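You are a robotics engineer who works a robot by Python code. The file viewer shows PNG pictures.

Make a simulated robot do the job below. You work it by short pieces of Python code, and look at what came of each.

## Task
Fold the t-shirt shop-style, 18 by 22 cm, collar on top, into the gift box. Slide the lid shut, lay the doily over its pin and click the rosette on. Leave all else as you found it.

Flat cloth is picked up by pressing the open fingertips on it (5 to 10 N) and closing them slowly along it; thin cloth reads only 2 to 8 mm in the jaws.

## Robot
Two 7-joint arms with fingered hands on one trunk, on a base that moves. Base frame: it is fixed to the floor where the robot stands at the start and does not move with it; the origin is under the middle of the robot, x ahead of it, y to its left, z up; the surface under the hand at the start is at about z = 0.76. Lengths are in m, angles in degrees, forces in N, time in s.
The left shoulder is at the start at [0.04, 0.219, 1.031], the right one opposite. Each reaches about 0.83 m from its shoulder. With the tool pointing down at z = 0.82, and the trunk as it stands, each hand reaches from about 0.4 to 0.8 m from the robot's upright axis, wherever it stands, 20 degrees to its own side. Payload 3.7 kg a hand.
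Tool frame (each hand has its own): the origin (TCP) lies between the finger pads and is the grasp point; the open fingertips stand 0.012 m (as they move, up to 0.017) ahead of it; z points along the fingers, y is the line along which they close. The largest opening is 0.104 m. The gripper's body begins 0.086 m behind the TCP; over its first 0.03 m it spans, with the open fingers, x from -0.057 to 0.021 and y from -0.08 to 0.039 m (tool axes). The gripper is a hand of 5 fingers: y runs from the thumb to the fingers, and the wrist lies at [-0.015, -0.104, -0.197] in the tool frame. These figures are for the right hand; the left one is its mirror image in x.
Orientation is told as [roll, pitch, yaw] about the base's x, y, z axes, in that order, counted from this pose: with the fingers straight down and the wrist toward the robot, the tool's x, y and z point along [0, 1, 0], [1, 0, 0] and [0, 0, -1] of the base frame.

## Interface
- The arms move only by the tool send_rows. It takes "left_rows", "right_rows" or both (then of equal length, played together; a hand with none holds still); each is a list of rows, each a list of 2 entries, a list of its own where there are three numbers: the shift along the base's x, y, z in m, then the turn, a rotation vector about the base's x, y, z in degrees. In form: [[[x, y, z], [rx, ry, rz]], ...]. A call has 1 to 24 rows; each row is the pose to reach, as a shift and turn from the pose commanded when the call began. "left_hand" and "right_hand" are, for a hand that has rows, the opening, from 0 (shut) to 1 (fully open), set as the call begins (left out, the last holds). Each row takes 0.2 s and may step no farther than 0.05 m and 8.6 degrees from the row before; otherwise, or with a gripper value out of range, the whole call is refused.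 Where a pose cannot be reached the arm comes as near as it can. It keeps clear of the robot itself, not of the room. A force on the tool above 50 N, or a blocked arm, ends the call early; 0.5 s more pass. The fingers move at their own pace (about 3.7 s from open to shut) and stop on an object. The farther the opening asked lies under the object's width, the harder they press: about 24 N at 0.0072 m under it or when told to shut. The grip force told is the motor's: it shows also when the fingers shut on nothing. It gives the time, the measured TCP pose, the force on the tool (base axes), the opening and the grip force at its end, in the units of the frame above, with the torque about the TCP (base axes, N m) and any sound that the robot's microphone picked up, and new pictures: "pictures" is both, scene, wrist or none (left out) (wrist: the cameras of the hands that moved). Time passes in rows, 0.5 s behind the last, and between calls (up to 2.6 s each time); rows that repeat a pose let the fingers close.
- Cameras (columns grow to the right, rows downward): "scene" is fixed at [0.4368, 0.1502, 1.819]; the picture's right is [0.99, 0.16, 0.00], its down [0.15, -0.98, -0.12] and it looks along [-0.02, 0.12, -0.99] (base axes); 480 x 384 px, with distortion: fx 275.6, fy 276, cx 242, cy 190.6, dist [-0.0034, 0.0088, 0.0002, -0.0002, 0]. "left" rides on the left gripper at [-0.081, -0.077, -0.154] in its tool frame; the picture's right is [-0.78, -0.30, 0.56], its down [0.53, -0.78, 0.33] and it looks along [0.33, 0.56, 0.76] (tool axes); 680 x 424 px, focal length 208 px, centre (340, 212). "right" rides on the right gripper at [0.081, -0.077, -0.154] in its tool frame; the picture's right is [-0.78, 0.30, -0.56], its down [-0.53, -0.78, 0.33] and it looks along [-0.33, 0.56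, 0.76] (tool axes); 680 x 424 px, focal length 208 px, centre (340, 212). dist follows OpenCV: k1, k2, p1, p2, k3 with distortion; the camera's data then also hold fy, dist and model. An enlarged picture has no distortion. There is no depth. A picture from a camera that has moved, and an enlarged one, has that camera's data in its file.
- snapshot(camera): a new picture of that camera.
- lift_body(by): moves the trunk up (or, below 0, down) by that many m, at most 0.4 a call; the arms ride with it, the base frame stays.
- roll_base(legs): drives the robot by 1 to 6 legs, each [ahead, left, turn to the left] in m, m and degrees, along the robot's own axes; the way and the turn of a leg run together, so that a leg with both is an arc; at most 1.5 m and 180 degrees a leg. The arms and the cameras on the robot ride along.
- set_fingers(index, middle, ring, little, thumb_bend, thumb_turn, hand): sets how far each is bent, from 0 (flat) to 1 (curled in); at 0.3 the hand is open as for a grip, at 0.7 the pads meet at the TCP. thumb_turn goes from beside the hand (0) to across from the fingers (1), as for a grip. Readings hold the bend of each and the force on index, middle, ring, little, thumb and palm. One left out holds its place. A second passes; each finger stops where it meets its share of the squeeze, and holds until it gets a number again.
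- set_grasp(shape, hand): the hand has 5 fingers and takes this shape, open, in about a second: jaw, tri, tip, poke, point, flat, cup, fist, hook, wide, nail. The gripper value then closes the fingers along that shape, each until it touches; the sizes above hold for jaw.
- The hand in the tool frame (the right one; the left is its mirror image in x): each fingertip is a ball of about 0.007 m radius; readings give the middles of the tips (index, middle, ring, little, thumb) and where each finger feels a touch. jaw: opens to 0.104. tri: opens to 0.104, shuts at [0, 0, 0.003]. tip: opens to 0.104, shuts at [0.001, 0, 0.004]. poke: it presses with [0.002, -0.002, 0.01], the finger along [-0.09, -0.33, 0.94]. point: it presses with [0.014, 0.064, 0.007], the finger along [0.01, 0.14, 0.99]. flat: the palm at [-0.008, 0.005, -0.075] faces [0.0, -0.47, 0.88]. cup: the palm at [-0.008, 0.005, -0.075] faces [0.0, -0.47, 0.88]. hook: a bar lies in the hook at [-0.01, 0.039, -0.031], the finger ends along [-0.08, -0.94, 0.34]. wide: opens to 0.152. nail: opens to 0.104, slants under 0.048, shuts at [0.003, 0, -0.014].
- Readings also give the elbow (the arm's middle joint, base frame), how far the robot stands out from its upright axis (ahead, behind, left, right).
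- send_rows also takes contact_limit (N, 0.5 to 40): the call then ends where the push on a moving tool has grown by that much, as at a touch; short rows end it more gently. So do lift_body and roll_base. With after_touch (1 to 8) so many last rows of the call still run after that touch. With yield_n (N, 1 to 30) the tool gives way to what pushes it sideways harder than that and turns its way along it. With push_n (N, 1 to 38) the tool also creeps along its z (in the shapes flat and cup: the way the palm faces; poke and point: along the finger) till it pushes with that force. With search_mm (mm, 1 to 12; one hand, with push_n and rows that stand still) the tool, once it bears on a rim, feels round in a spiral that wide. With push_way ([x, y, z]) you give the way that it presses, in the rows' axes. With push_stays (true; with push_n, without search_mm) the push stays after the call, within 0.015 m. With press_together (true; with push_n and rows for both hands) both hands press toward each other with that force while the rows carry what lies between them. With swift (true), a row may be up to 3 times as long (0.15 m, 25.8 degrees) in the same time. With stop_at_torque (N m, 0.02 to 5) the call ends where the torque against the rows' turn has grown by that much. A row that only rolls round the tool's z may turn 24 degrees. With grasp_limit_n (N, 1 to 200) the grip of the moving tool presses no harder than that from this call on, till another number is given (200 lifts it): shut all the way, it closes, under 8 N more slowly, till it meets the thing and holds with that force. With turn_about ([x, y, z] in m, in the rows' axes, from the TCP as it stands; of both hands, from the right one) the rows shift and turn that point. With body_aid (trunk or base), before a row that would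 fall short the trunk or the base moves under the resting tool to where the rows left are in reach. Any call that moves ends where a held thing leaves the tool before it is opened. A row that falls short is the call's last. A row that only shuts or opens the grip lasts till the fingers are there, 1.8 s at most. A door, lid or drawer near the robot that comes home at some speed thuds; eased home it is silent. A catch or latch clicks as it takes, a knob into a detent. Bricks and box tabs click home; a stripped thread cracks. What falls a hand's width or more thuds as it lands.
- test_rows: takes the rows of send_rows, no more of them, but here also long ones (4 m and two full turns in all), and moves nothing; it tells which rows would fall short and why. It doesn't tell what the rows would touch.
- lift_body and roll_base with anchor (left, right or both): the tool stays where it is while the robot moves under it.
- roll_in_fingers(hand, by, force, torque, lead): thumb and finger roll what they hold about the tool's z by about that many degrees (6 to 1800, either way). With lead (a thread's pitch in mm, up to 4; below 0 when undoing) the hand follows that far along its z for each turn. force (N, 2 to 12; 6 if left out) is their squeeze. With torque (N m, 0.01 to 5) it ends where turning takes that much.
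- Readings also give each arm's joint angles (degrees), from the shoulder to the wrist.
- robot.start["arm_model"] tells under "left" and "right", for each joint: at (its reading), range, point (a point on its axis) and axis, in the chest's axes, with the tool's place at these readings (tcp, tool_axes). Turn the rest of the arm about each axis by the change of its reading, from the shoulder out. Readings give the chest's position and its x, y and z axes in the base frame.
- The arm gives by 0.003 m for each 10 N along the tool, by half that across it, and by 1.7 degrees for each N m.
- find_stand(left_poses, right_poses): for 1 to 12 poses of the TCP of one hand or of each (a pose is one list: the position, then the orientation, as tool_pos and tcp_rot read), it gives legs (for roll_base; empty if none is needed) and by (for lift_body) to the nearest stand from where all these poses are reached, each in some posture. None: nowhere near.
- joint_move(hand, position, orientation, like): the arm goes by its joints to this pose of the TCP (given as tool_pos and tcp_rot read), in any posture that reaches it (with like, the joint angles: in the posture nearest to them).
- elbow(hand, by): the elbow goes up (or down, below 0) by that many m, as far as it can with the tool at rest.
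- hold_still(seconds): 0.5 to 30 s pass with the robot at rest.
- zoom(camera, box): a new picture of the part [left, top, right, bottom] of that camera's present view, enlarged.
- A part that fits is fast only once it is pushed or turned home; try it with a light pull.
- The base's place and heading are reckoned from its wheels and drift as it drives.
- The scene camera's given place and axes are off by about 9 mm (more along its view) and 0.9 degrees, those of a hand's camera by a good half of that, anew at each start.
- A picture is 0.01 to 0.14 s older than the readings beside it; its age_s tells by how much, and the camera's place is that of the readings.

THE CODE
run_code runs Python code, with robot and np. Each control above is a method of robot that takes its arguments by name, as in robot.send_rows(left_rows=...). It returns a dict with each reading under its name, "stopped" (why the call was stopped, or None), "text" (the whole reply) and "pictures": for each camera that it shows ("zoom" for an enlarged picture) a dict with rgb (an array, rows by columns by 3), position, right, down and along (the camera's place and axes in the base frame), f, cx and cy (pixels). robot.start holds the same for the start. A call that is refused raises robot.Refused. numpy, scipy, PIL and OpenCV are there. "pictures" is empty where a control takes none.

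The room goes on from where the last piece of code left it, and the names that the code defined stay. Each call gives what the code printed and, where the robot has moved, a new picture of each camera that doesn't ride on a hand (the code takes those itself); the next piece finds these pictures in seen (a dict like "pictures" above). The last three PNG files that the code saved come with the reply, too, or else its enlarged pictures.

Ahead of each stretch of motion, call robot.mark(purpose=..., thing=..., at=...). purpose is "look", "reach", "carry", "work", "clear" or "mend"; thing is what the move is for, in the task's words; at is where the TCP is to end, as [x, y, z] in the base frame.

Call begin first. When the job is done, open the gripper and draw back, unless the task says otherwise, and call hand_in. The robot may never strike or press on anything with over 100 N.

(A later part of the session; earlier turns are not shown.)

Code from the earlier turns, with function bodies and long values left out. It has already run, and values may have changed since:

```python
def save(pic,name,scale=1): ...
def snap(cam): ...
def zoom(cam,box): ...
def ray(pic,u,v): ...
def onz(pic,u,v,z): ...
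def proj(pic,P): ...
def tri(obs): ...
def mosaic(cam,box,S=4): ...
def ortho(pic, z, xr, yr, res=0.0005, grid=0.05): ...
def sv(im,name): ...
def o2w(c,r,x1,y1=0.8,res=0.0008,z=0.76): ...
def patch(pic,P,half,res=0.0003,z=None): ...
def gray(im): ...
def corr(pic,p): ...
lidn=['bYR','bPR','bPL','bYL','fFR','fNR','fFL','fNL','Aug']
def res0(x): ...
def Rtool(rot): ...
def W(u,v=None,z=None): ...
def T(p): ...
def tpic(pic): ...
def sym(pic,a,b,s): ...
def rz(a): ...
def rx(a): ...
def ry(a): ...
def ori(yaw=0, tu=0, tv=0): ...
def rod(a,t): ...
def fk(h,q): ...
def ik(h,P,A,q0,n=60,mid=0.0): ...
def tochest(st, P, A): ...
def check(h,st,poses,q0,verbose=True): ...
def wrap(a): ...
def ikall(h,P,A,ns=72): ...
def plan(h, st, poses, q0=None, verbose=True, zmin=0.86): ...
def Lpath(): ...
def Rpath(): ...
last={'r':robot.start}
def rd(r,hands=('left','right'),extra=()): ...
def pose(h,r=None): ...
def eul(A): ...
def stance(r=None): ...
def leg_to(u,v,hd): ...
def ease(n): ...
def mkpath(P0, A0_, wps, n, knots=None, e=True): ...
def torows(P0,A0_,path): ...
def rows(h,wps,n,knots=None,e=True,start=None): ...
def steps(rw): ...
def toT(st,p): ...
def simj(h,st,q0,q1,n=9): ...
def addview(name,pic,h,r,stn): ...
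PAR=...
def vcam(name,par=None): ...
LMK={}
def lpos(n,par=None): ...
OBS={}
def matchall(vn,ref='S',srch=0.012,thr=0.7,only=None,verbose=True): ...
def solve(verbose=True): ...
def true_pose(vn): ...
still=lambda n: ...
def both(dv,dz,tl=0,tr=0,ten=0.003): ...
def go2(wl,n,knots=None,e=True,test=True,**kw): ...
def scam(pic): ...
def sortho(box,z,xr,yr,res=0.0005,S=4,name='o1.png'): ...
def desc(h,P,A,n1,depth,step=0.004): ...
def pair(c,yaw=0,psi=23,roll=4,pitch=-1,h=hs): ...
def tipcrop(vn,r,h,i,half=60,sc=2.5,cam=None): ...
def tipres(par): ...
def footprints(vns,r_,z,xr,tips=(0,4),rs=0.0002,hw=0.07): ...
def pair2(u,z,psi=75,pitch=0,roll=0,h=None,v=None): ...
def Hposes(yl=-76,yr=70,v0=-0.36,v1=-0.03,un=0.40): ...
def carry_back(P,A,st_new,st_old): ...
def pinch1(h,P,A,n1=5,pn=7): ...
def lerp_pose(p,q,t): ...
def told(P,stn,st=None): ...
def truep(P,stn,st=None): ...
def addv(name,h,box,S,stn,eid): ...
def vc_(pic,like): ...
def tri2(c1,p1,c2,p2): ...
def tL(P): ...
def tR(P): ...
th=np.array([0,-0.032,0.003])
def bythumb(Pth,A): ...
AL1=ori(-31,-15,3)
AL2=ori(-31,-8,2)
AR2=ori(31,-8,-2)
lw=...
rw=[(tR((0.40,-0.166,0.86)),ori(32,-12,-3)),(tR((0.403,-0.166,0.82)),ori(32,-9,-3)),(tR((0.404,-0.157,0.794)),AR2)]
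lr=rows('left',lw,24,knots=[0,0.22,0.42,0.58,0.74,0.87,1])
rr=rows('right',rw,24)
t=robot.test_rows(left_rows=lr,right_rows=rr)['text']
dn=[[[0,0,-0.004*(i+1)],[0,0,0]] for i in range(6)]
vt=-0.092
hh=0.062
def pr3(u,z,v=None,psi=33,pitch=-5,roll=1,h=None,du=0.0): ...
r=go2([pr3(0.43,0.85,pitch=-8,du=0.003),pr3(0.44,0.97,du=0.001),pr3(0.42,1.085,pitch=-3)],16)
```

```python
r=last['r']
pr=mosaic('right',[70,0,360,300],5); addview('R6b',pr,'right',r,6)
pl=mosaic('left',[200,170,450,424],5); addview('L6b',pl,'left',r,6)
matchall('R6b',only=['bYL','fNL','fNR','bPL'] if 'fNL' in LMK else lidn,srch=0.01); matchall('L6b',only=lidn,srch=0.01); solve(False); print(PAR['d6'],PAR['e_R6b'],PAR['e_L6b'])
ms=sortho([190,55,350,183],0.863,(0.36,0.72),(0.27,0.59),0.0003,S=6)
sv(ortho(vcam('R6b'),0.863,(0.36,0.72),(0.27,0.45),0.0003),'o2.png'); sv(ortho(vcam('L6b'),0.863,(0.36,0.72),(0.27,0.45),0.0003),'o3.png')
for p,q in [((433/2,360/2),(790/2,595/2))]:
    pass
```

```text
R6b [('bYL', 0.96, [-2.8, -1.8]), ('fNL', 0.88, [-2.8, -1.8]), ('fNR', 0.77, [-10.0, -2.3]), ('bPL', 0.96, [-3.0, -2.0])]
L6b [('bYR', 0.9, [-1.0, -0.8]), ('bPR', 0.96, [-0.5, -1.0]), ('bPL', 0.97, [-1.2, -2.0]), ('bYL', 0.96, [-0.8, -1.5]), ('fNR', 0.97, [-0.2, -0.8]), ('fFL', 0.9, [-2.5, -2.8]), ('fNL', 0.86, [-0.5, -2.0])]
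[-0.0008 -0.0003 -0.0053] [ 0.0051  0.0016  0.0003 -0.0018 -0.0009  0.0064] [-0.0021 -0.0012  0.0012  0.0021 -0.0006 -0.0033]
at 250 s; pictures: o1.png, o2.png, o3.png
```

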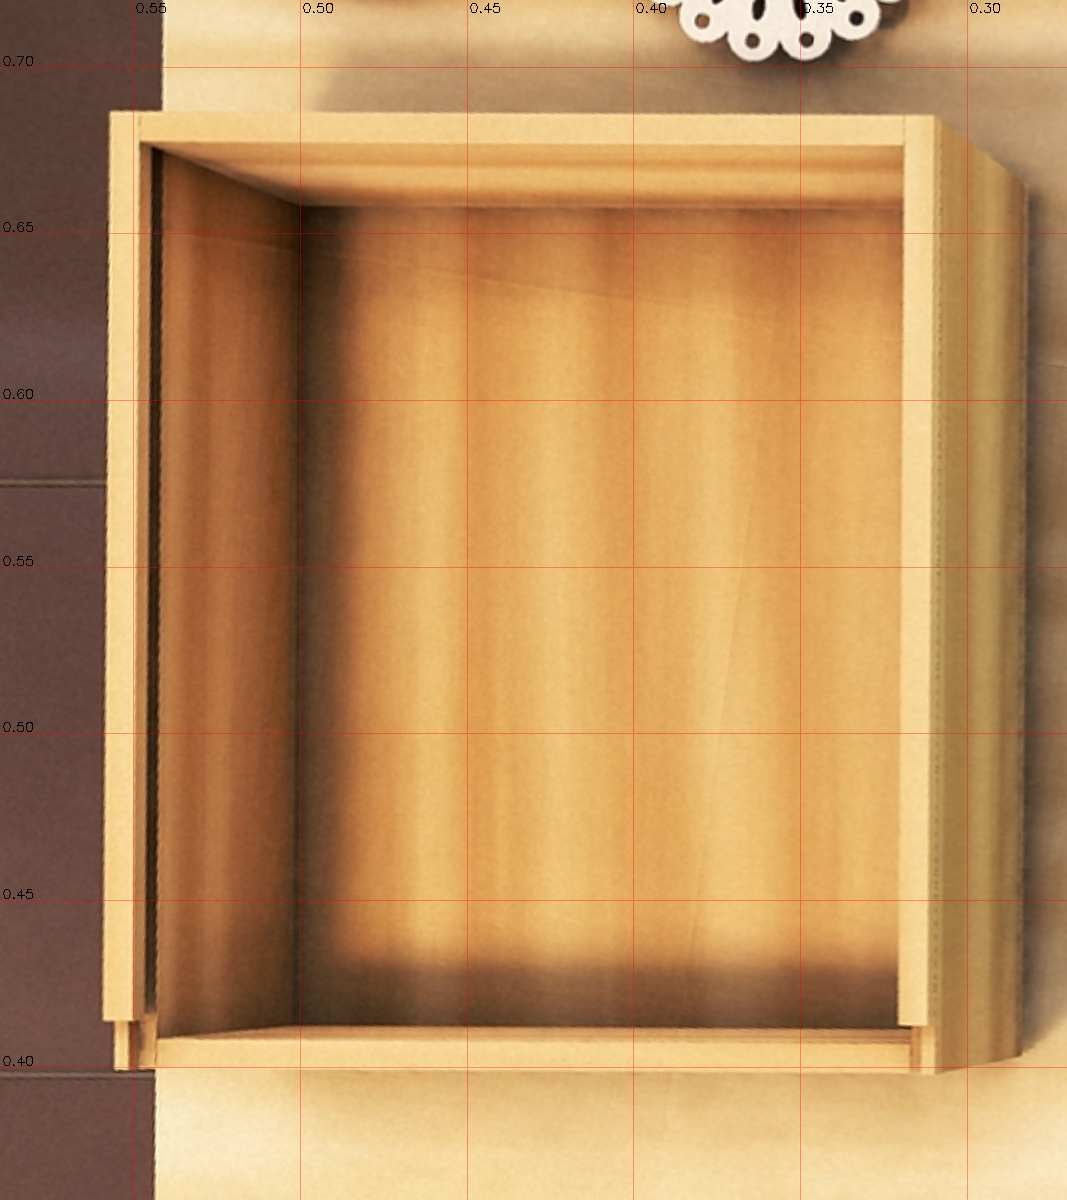

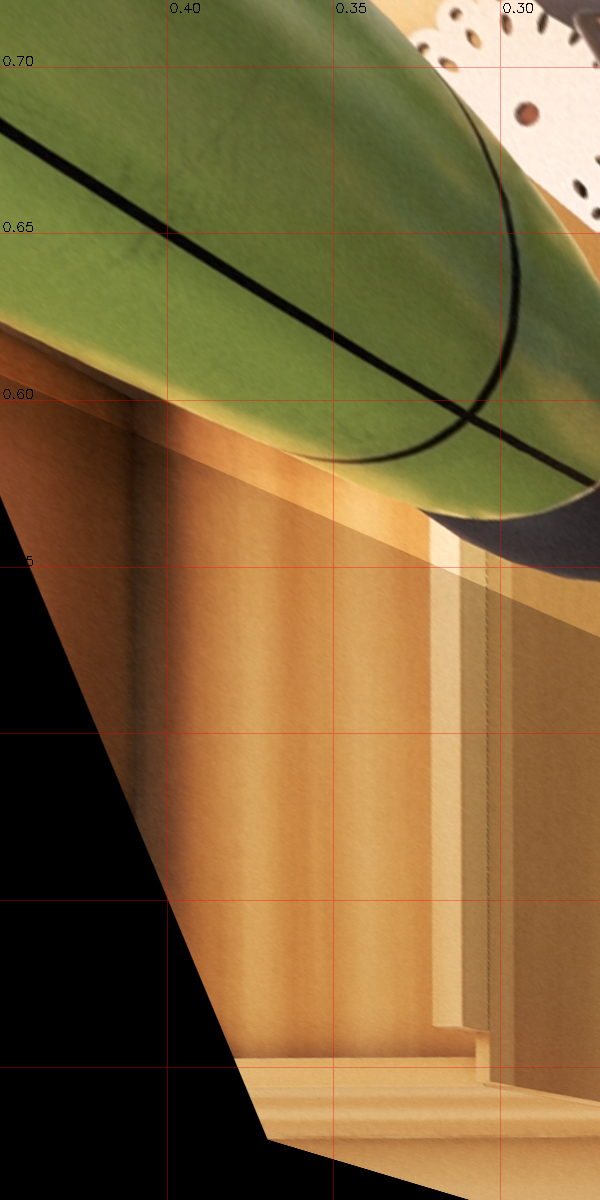

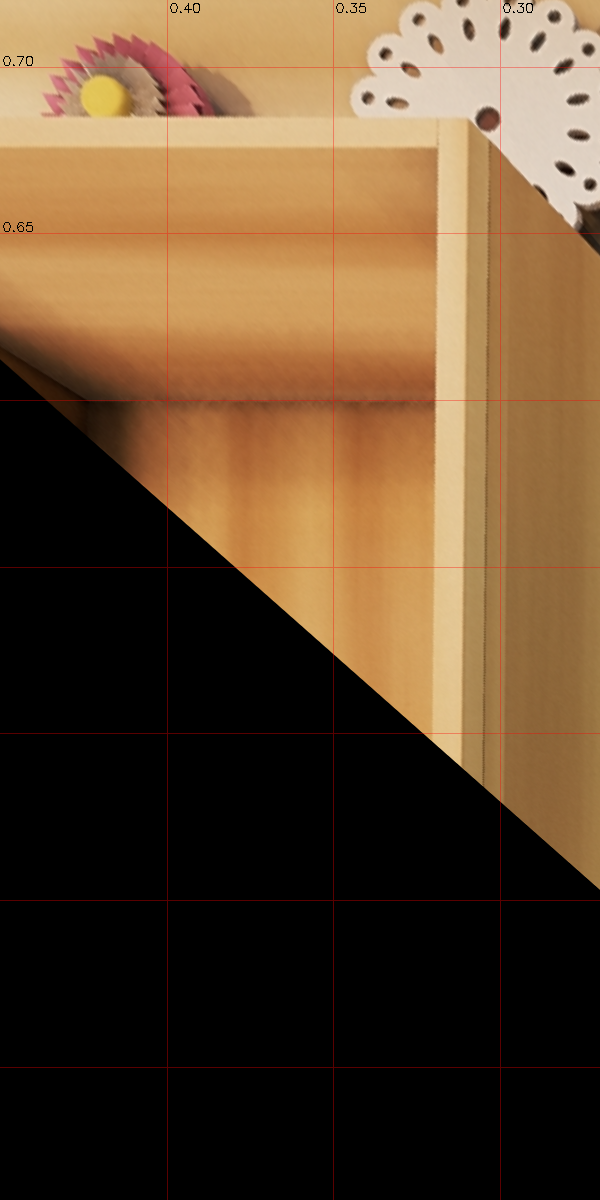

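```python
OBS.pop(('R6b','fNR'),None); solve(False); print(PAR['d6'],PAR['e_R6b'],PAR['e_L6b'])
mr=mosaic('right',[200,120,360,300],6); ml=mosaic('left',[320,110,470,310],6)
cr=vc_(mr,'R6b'); cl=vc_(ml,'L6b')
def px(cam,like_box,p,S=6): return (np.array(p)/2-np.array(like_box[:2]))*S
for n,p,q in [('left bottom corner',(433,360),(795,590)),('right bottom corner',(580,565),(890,365))]:
    P,e=tri2(cr,px(cr,[200,120],p),cl,px(cl,[320,110],q)); print(n,np.round(P,3),round(e,4))
st=stance(); leg=leg_to(st[0]+0.045,st[1]+0.529,0.3); print(leg)
sv(np.zeros((10,10,3),np.uint8),'o1.png')
```

```text
[-0.003   0.0017 -0.0111] [ 0.0011  0.0006  0.0004  0.001  -0.0015 -0.0007] [-0.0008 -0.0005  0.0012  0.0017 -0.0011  0.0001]
left bottom corner [ 0.412 -0.002  0.932] 0.0005
right bottom corner [ 0.429 -0.177  0.933] 0.0019
[0.04729593426695386, 0.5274956941121721, 0.14999999999999858]
at 250 s; pictures: o1.png
```

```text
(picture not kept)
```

```python
r=rd(robot.roll_base(legs=[leg])); print(stance())
save(mosaic('scene',[150,30,390,222],4),'s1.png',1.5)
save(snap('right'),'r1.png',2); save(snap('left'),'l1.png',2)
```

```text
t 253.6 stopped None
  left uvz [0.4636 0.5012 1.0793] rot [0.7, -2.5, -15.2] F [-0.1 -1.1 -0.2] M [ 0.03 -0.02  0.05] w 0.0016 g 24.5 ff [0.1, 0.0, 0.0, 0.0, 0.0, 0.0]
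     q [95.5, 36.7, -62.1, 113.8, 78.6, -88.5, 42.7] el [0.316 0.828 1.139]
  right uvz [0.466  0.3734 1.079 ] rot [-0.9, -2.3, 50.3] F [-0.   0.3 -0.2] M [0.07 0.01 0.05] w 0.0018 g 24.8 ff [0.1, 0.0, 0.0, 0.0, 0.0, 0.0]
     q [85.8, 29.7, -49.6, 113.4, 71.4, -99.8, 40.8] el [0.348 0.071 1.096]
(np.float64(0.02091536301799924), np.float64(0.42809922633640124), np.float64(0.8435643842233946), np.float64(1.1032))
at 254 s; pictures: scene, s1.png, r1.png, l1.png
```

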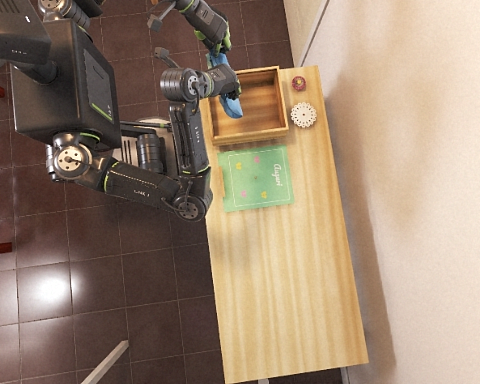

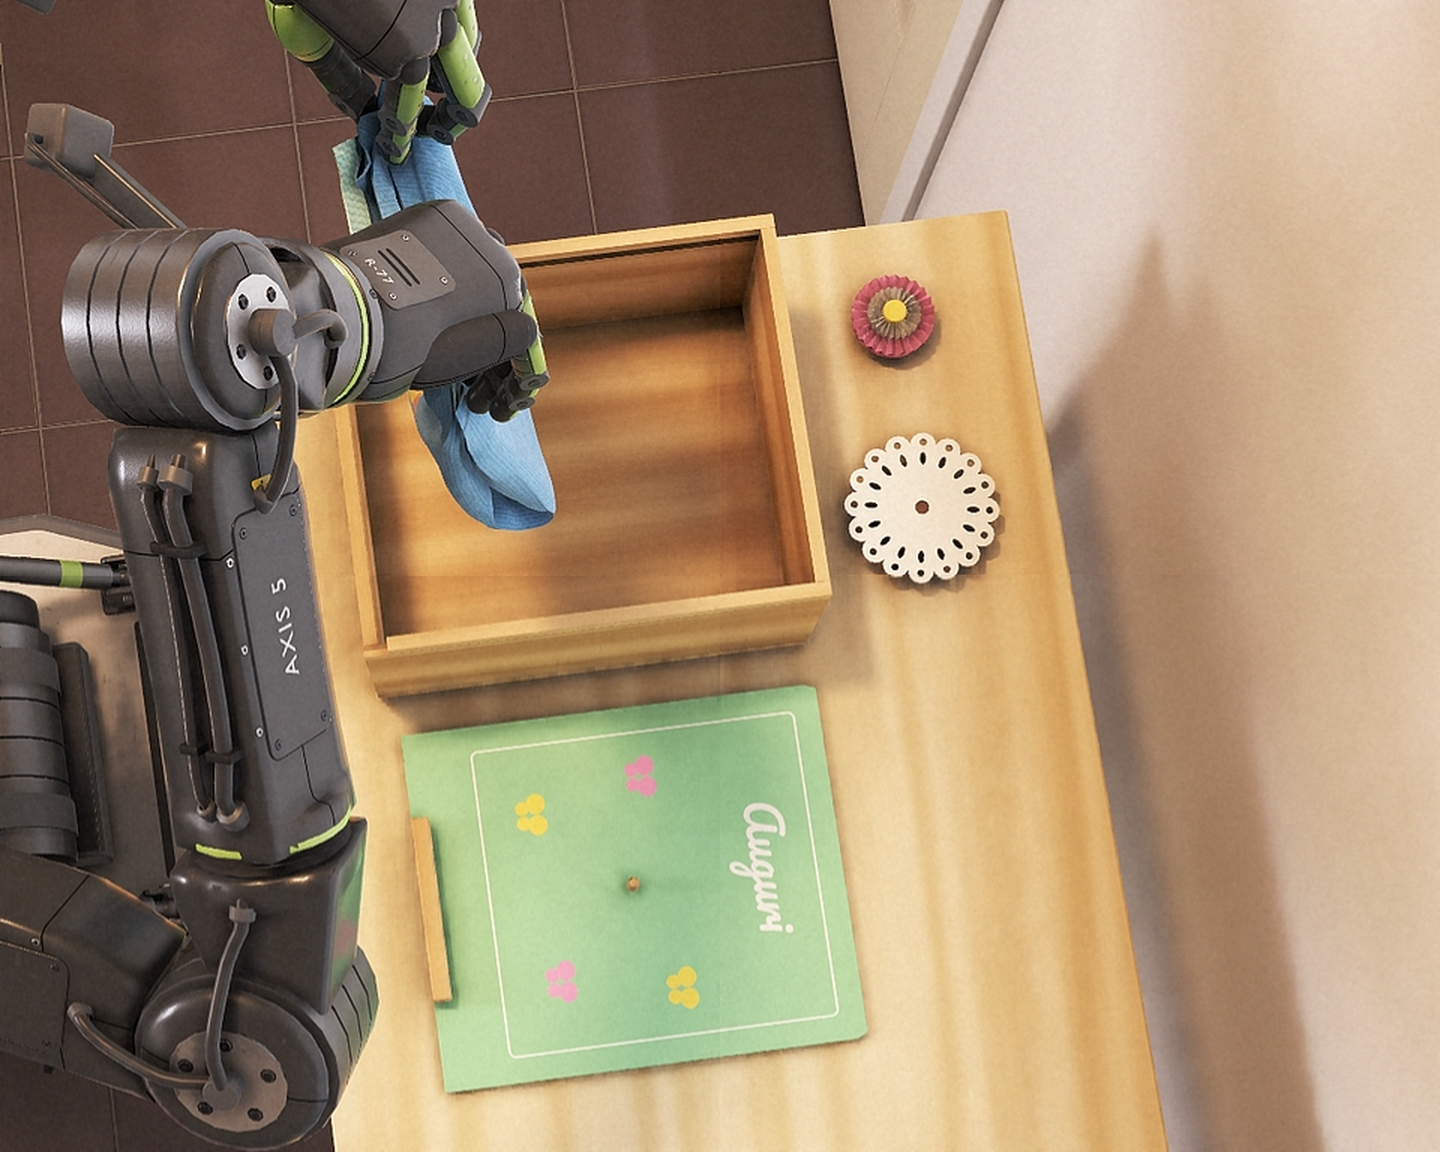

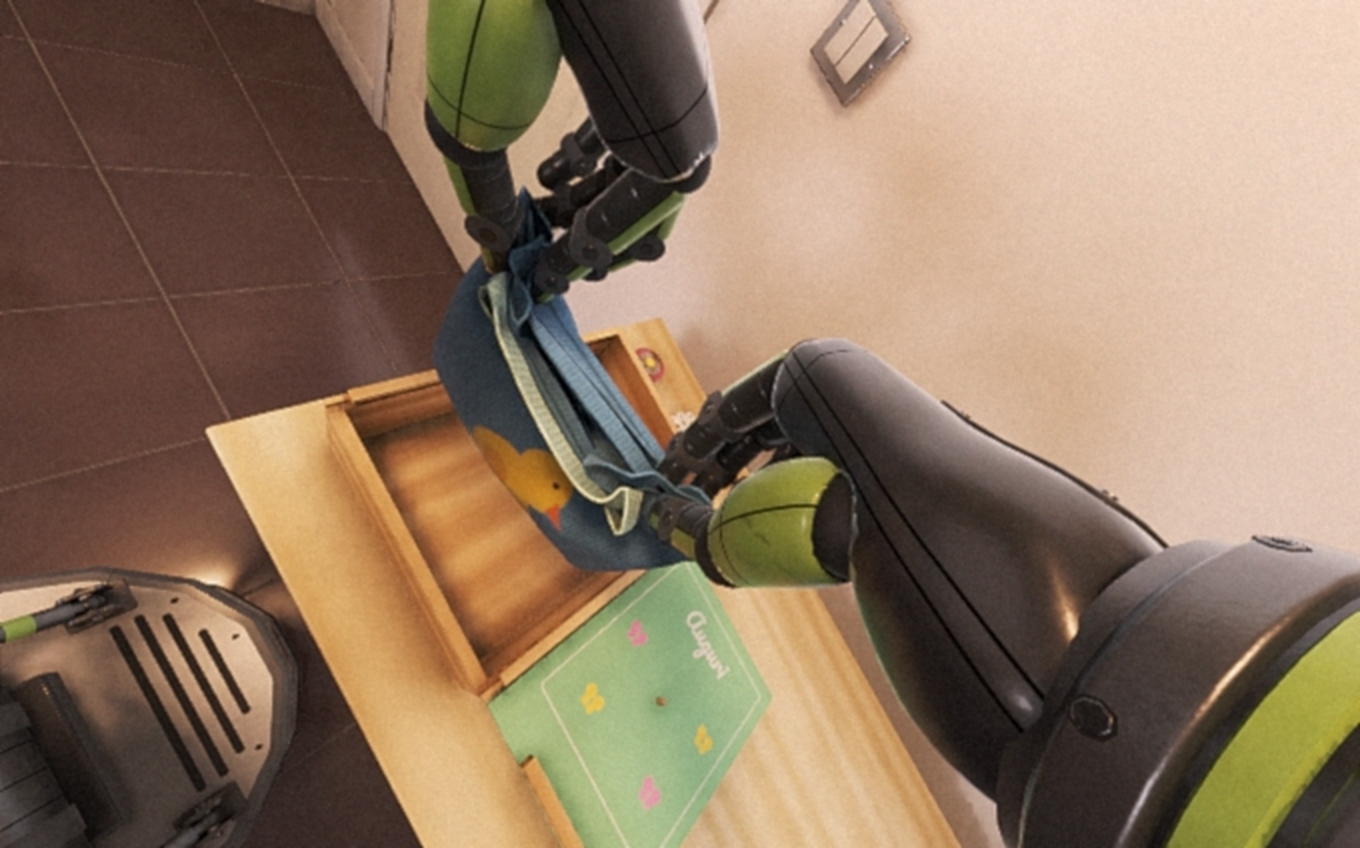

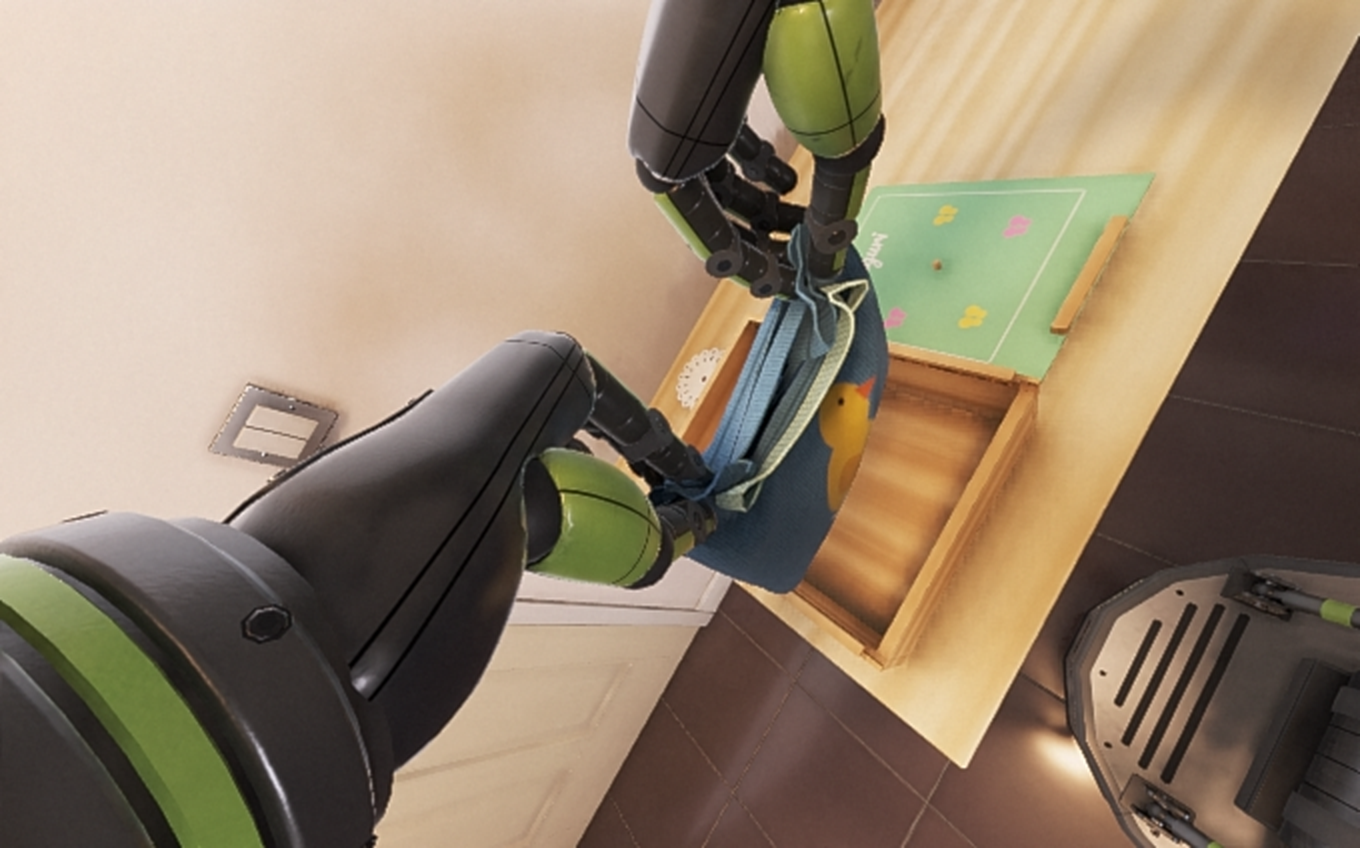

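```python
r=last['r']
pr=mosaic('right',[150,150,400,424],5); addview('R7a',pr,'right',r,7)
pl=mosaic('left',[335,80,590,345],5); addview('L7a',pl,'left',r,7)
PAR['d7']=PAR['d6'].copy()
matchall('R7a',only=lidn,srch=0.025,thr=0.85); matchall('L7a',only=lidn,srch=0.025,thr=0.85); solve(False); print(PAR['d7'],PAR['e_R7a'],PAR['e_L7a'])
print(true_pose('L7a')[0],true_pose('R7a')[0])
ims=[ortho(vcam(v),0.863,(0.37,0.50),(0.28,0.58),0.00025,0.01) for v in ('R7a','L7a')]
sv(np.vstack([im[:518,:1198] for im in ims]),'o1.png')
```

```text
R7a [('bYR', 0.94, [-1.8, -7.2]), ('bPR', 0.95, [-1.2, -7.2]), ('bPL', 0.96, [-1.0, -8.2]), ('bYL', 0.95, [-0.5, -8.0]), ('fNL', 0.87, [-0.2, -8.5]), ('Aug', 0.95, [-1.8, -7.8])]
L7a [('bYR', 0.94, [3.5, -8.0]), ('bPR', 0.96, [3.5, -8.2]), ('bYL', 0.96, [3.5, -7.8])]
[-0.0049  0.0081 -0.0081] [ 0.0007  0.001   0.0014 -0.0011 -0.0018  0.0002] [-0.0011 -0.0005 -0.0004  0.0002  0.0008 -0.0016]
[0.4582 0.5052 1.0789] [0.4614 0.3789 1.0804]
at 254 s; pictures: o1.png
```

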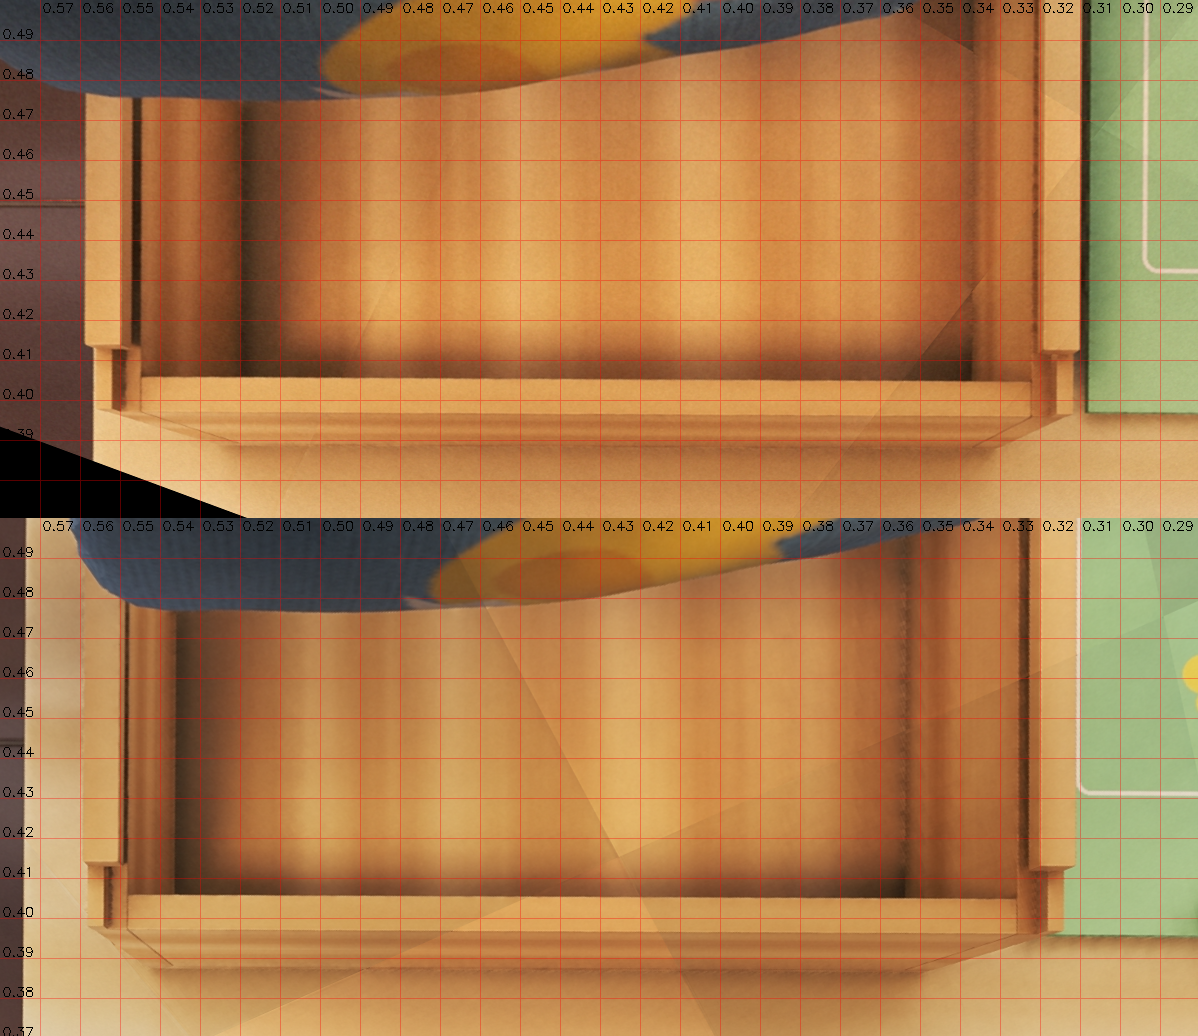

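```python
def tp(u,z,pitch,v=0.435,psi=33,roll=1,h=0.062,du=0.0,stn=7,eL='e_L7a',eR='e_R7a'):
    L_,R_=pair((u,v,z),0,psi,roll,pitch,h); Rz=rod([0,0,1],-PAR['d%d'%stn][2])
    return (told(L_[0]+[du,0,0]-PAR[eL][:3],stn),Rz@L_[1]),(told(R_[0]-[du,0,0]-PAR[eR][:3],stn),Rz@R_[1])
seq=[tp(0.432,1.01,-3),tp(0.430,0.958,-1),tp(0.475,0.932,4),tp(0.535,0.885,10),tp(0.575,0.835,15),tp(0.592,0.80,18)]
qL=np.array(last['r']['left_joint angles']); qR=np.array(last['r']['right_joint angles'])
plan('left',stance(),[s[0] for s in seq],qL); plan('right',stance(),[s[1] for s in seq],qR)
r=go2(seq[:4],18)
if r:
    ms=sortho([190,55,350,183],0.78,(0.36,0.72),(0.27,0.59),0.0003,S=6)
    save(snap('right'),'r1.png',2); save(snap('left'),'l1.png',2)
```

```text
l [0.437 0.493 1.01 ] [ 89  40 -68 125  71 -83  50] mg 18 el [0.31 0.84 1.11] wr_ch [0.33 0.13 0.1 ]
l [0.435 0.493 0.958] [ 87  42 -76 127  66 -76  52] mg 17 el [0.3  0.85 1.1 ] wr_ch [0.33 0.13 0.05]
l [0.48  0.493 0.932] [ 84  39 -77 114  69 -72  43] mg 30 el [0.31 0.84 1.08] wr_ch [0.4  0.13 0.03]
l [0.54  0.494 0.885] [ 85  33 -85  94  77 -64  30] mg 50 el [0.33 0.81 1.08] wr_ch [ 0.48  0.13 -0.01]
l [0.58  0.494 0.835] [ 80  26 -85  76  83 -62  18] mg 49 el [0.34 0.77 1.06] wr_ch [ 0.54  0.13 -0.06]
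l [0.597 0.494 0.8  ] [ 78  21 -86  64  86 -61  10] mg 44 el [0.35 0.75 1.04] wr_ch [ 0.56  0.13 -0.09]
r [0.437 0.367 1.009] [ 84  39 -62 126  69 -88  49] mg 17 el [0.32 0.02 1.09] wr_ch [ 0.32 -0.14  0.1 ]
r [0.435 0.367 0.957] [ 81  42 -70 128  64 -81  51] mg 16 el [0.31 0.01 1.07] wr_ch [ 0.33 -0.14  0.05]
r [0.48  0.368 0.931] [ 79  39 -71 115  67 -77  42] mg 29 el [0.32 0.03 1.06] wr_ch [ 0.39 -0.14  0.03]
r [0.54  0.368 0.884] [ 80  34 -79  95  74 -68  31] mg 47 el [0.34 0.05 1.06] wr_ch [ 0.47 -0.14 -0.01]
r [0.58  0.368 0.834] [ 77  27 -80  77  79 -65  19] mg 50 el [0.35 0.08 1.04] wr_ch [ 0.53 -0.14 -0.06]
r [0.597 0.368 0.799] [ 75  22 -81  66  82 -64  11] mg 45 el [0.36 0.11 1.03] wr_ch [ 0.56 -0.14 -0.09]
(np.float64(0.02), np.float64(1.9)) (np.float64(0.02), np.float64(1.9))
t 257.7 stopped None
  left uvz [0.5401 0.4939 0.885 ] rot [-6.2, 7.6, -16.1] F [-0.5 -0.3  0.3] M [ 0.02 -0.05  0.05] w 0.0016 g 23.4 ff [0.0, 0.0, 0.1, 0.0, 0.0, 0.1]
     q [76.2, 31.9, -72.7, 94.4, 70.5, -71.7, 28.9] el [0.326 0.804 1.044]
  right uvz [0.5397 0.3691 0.8835] rot [6.3, 7.5, 50.8] F [ 0.1 -0.2 -0.1] M [0.05 0.   0.03] w 0.0018 g 24.4 ff [0.0, 0.0, 0.0, 0.0, 0.1, 0.0]
     q [65.9, 29.8, -58.3, 95.9, 63.1, -80.6, 25.4] el [0.327 0.071 0.998]
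  > left joints allow a turn about the tool's z of: [100.0, -140.0]
  > right joints allow a turn about the tool's z of: [150.0, -100.0]
at 258 s; pictures: scene, o1.png, r1.png, l1.png
```

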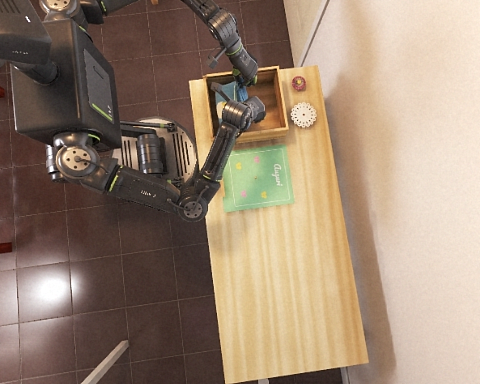

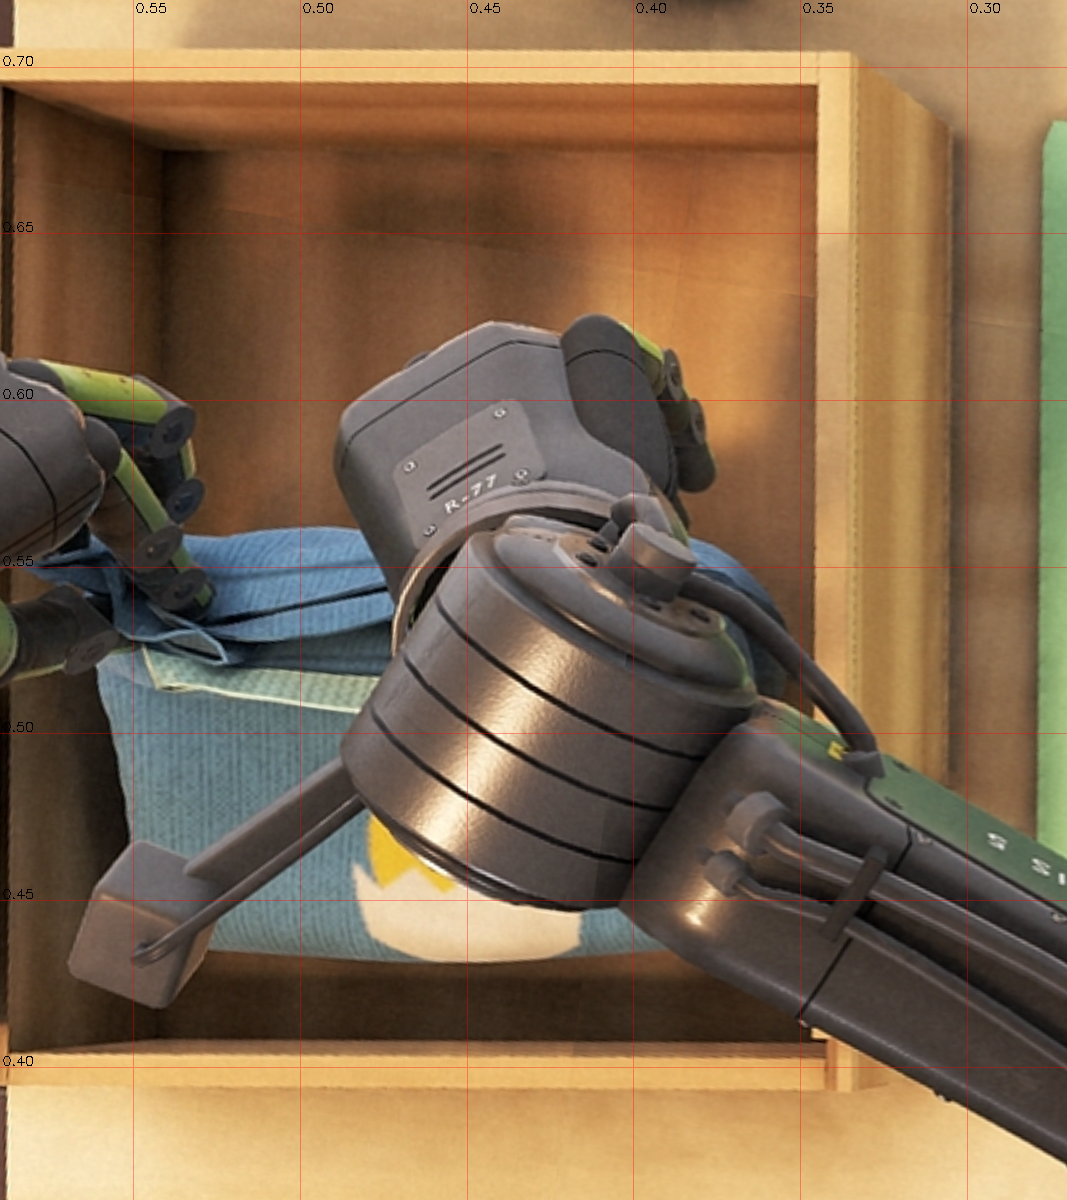

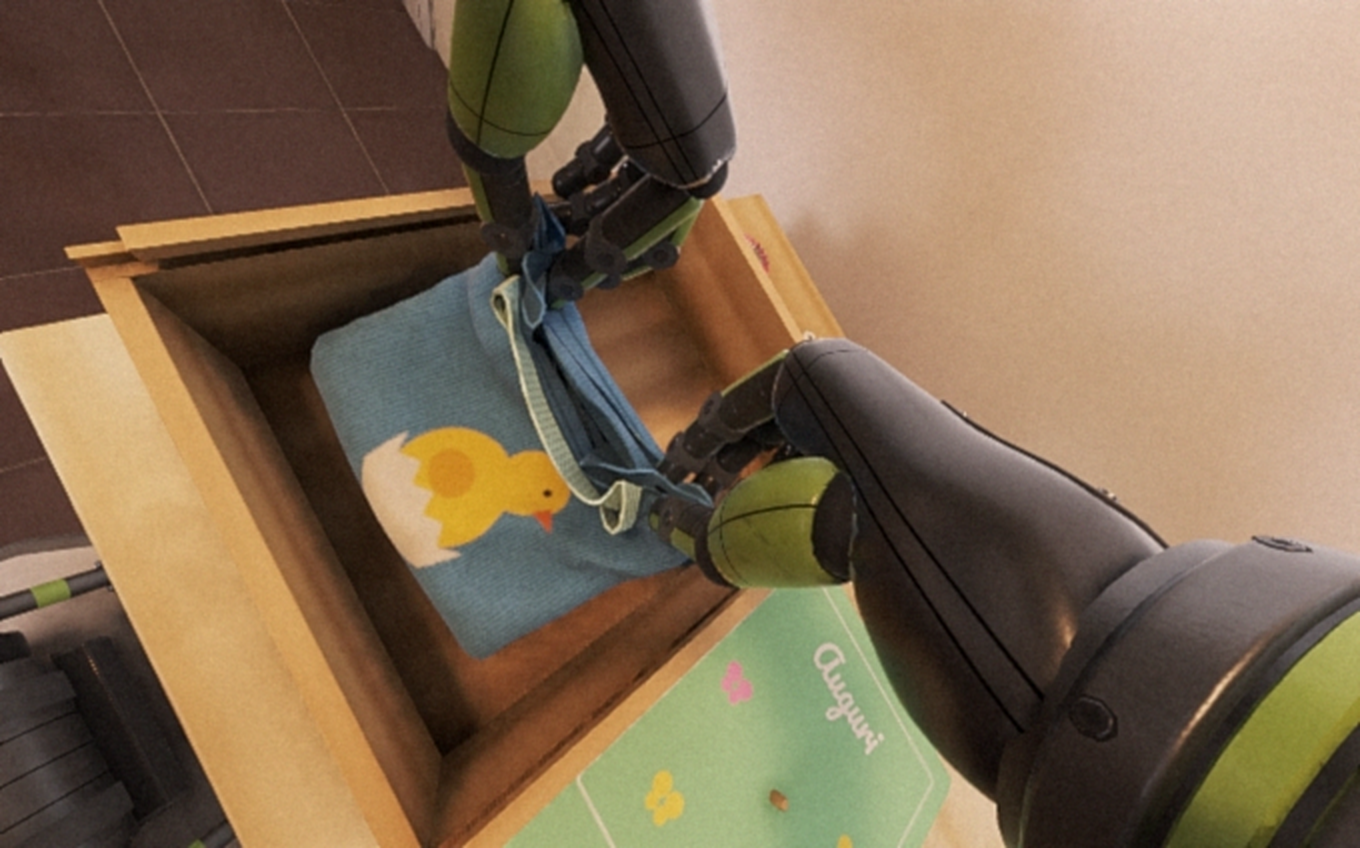

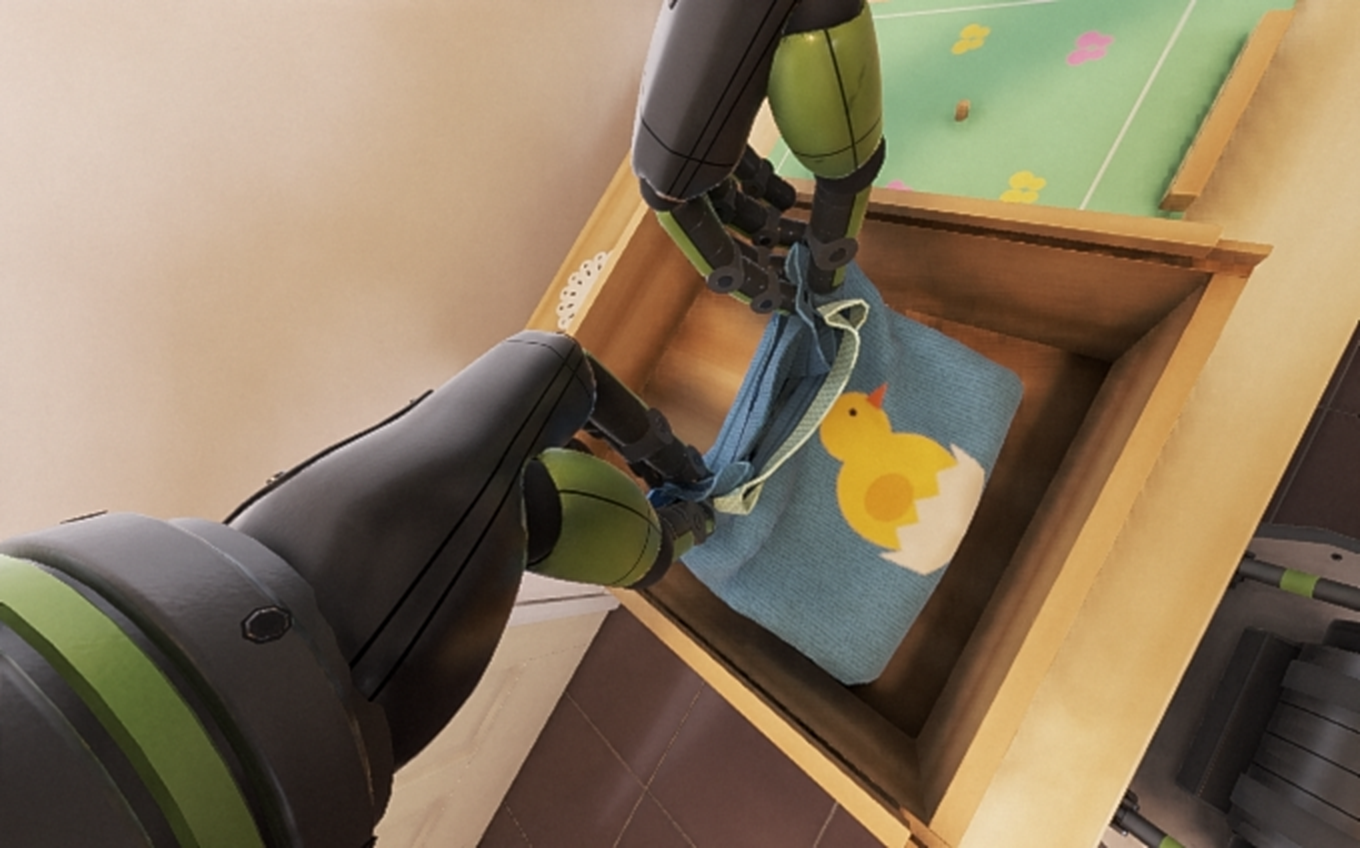

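```python
r=go2([tp(0.578,0.842,13,v=0.4345),tp(0.598,0.799,16,v=0.4345)],10,contact_limit=4)
if r:
    save(mosaic('right',[100,60,440,400],3),'r1.png',1); save(mosaic('left',[270,60,640,400],3),'l1.png',1)
    ms=sortho([190,55,350,183],0.79,(0.36,0.72),(0.27,0.59),0.0003,S=6)
```

```text
(np.float64(0.013), np.float64(0.8)) (np.float64(0.013), np.float64(0.8))
t 262.5 stopped None
  left uvz [0.6039 0.4942 0.7999] rot [-9.8, 13.0, -16.9] F [-0.3 -0.3  1.6] M [ 0.03 -0.03  0.04] w 0.0016 g 24.1 ff [0.0, 0.0, 0.0, 0.0, 0.0, 0.0]
     q [71.3, 20.1, -73.0, 64.4, 75.1, -66.3, 9.9] el [0.345 0.744 1.012]
  right uvz [0.6032 0.368  0.7977] rot [9.4, 13.1, 51.8] F [0.3 0.1 0.9] M [ 0.04 -0.02 -0.01] w 0.0018 g 23.5 ff [0.0, 0.0, 0.0, 0.1, 0.0, 0.1]
     q [64.3, 19.5, -60.0, 66.5, 65.2, -72.9, 8.0] el [0.342 0.125 0.981]
  > left joints allow a turn about the tool's z of: [40.0, -100.0]
  > right joints allow a turn about the tool's z of: [100.0, -40.0]
at 262 s; pictures: scene, r1.png, l1.png, o1.png
```

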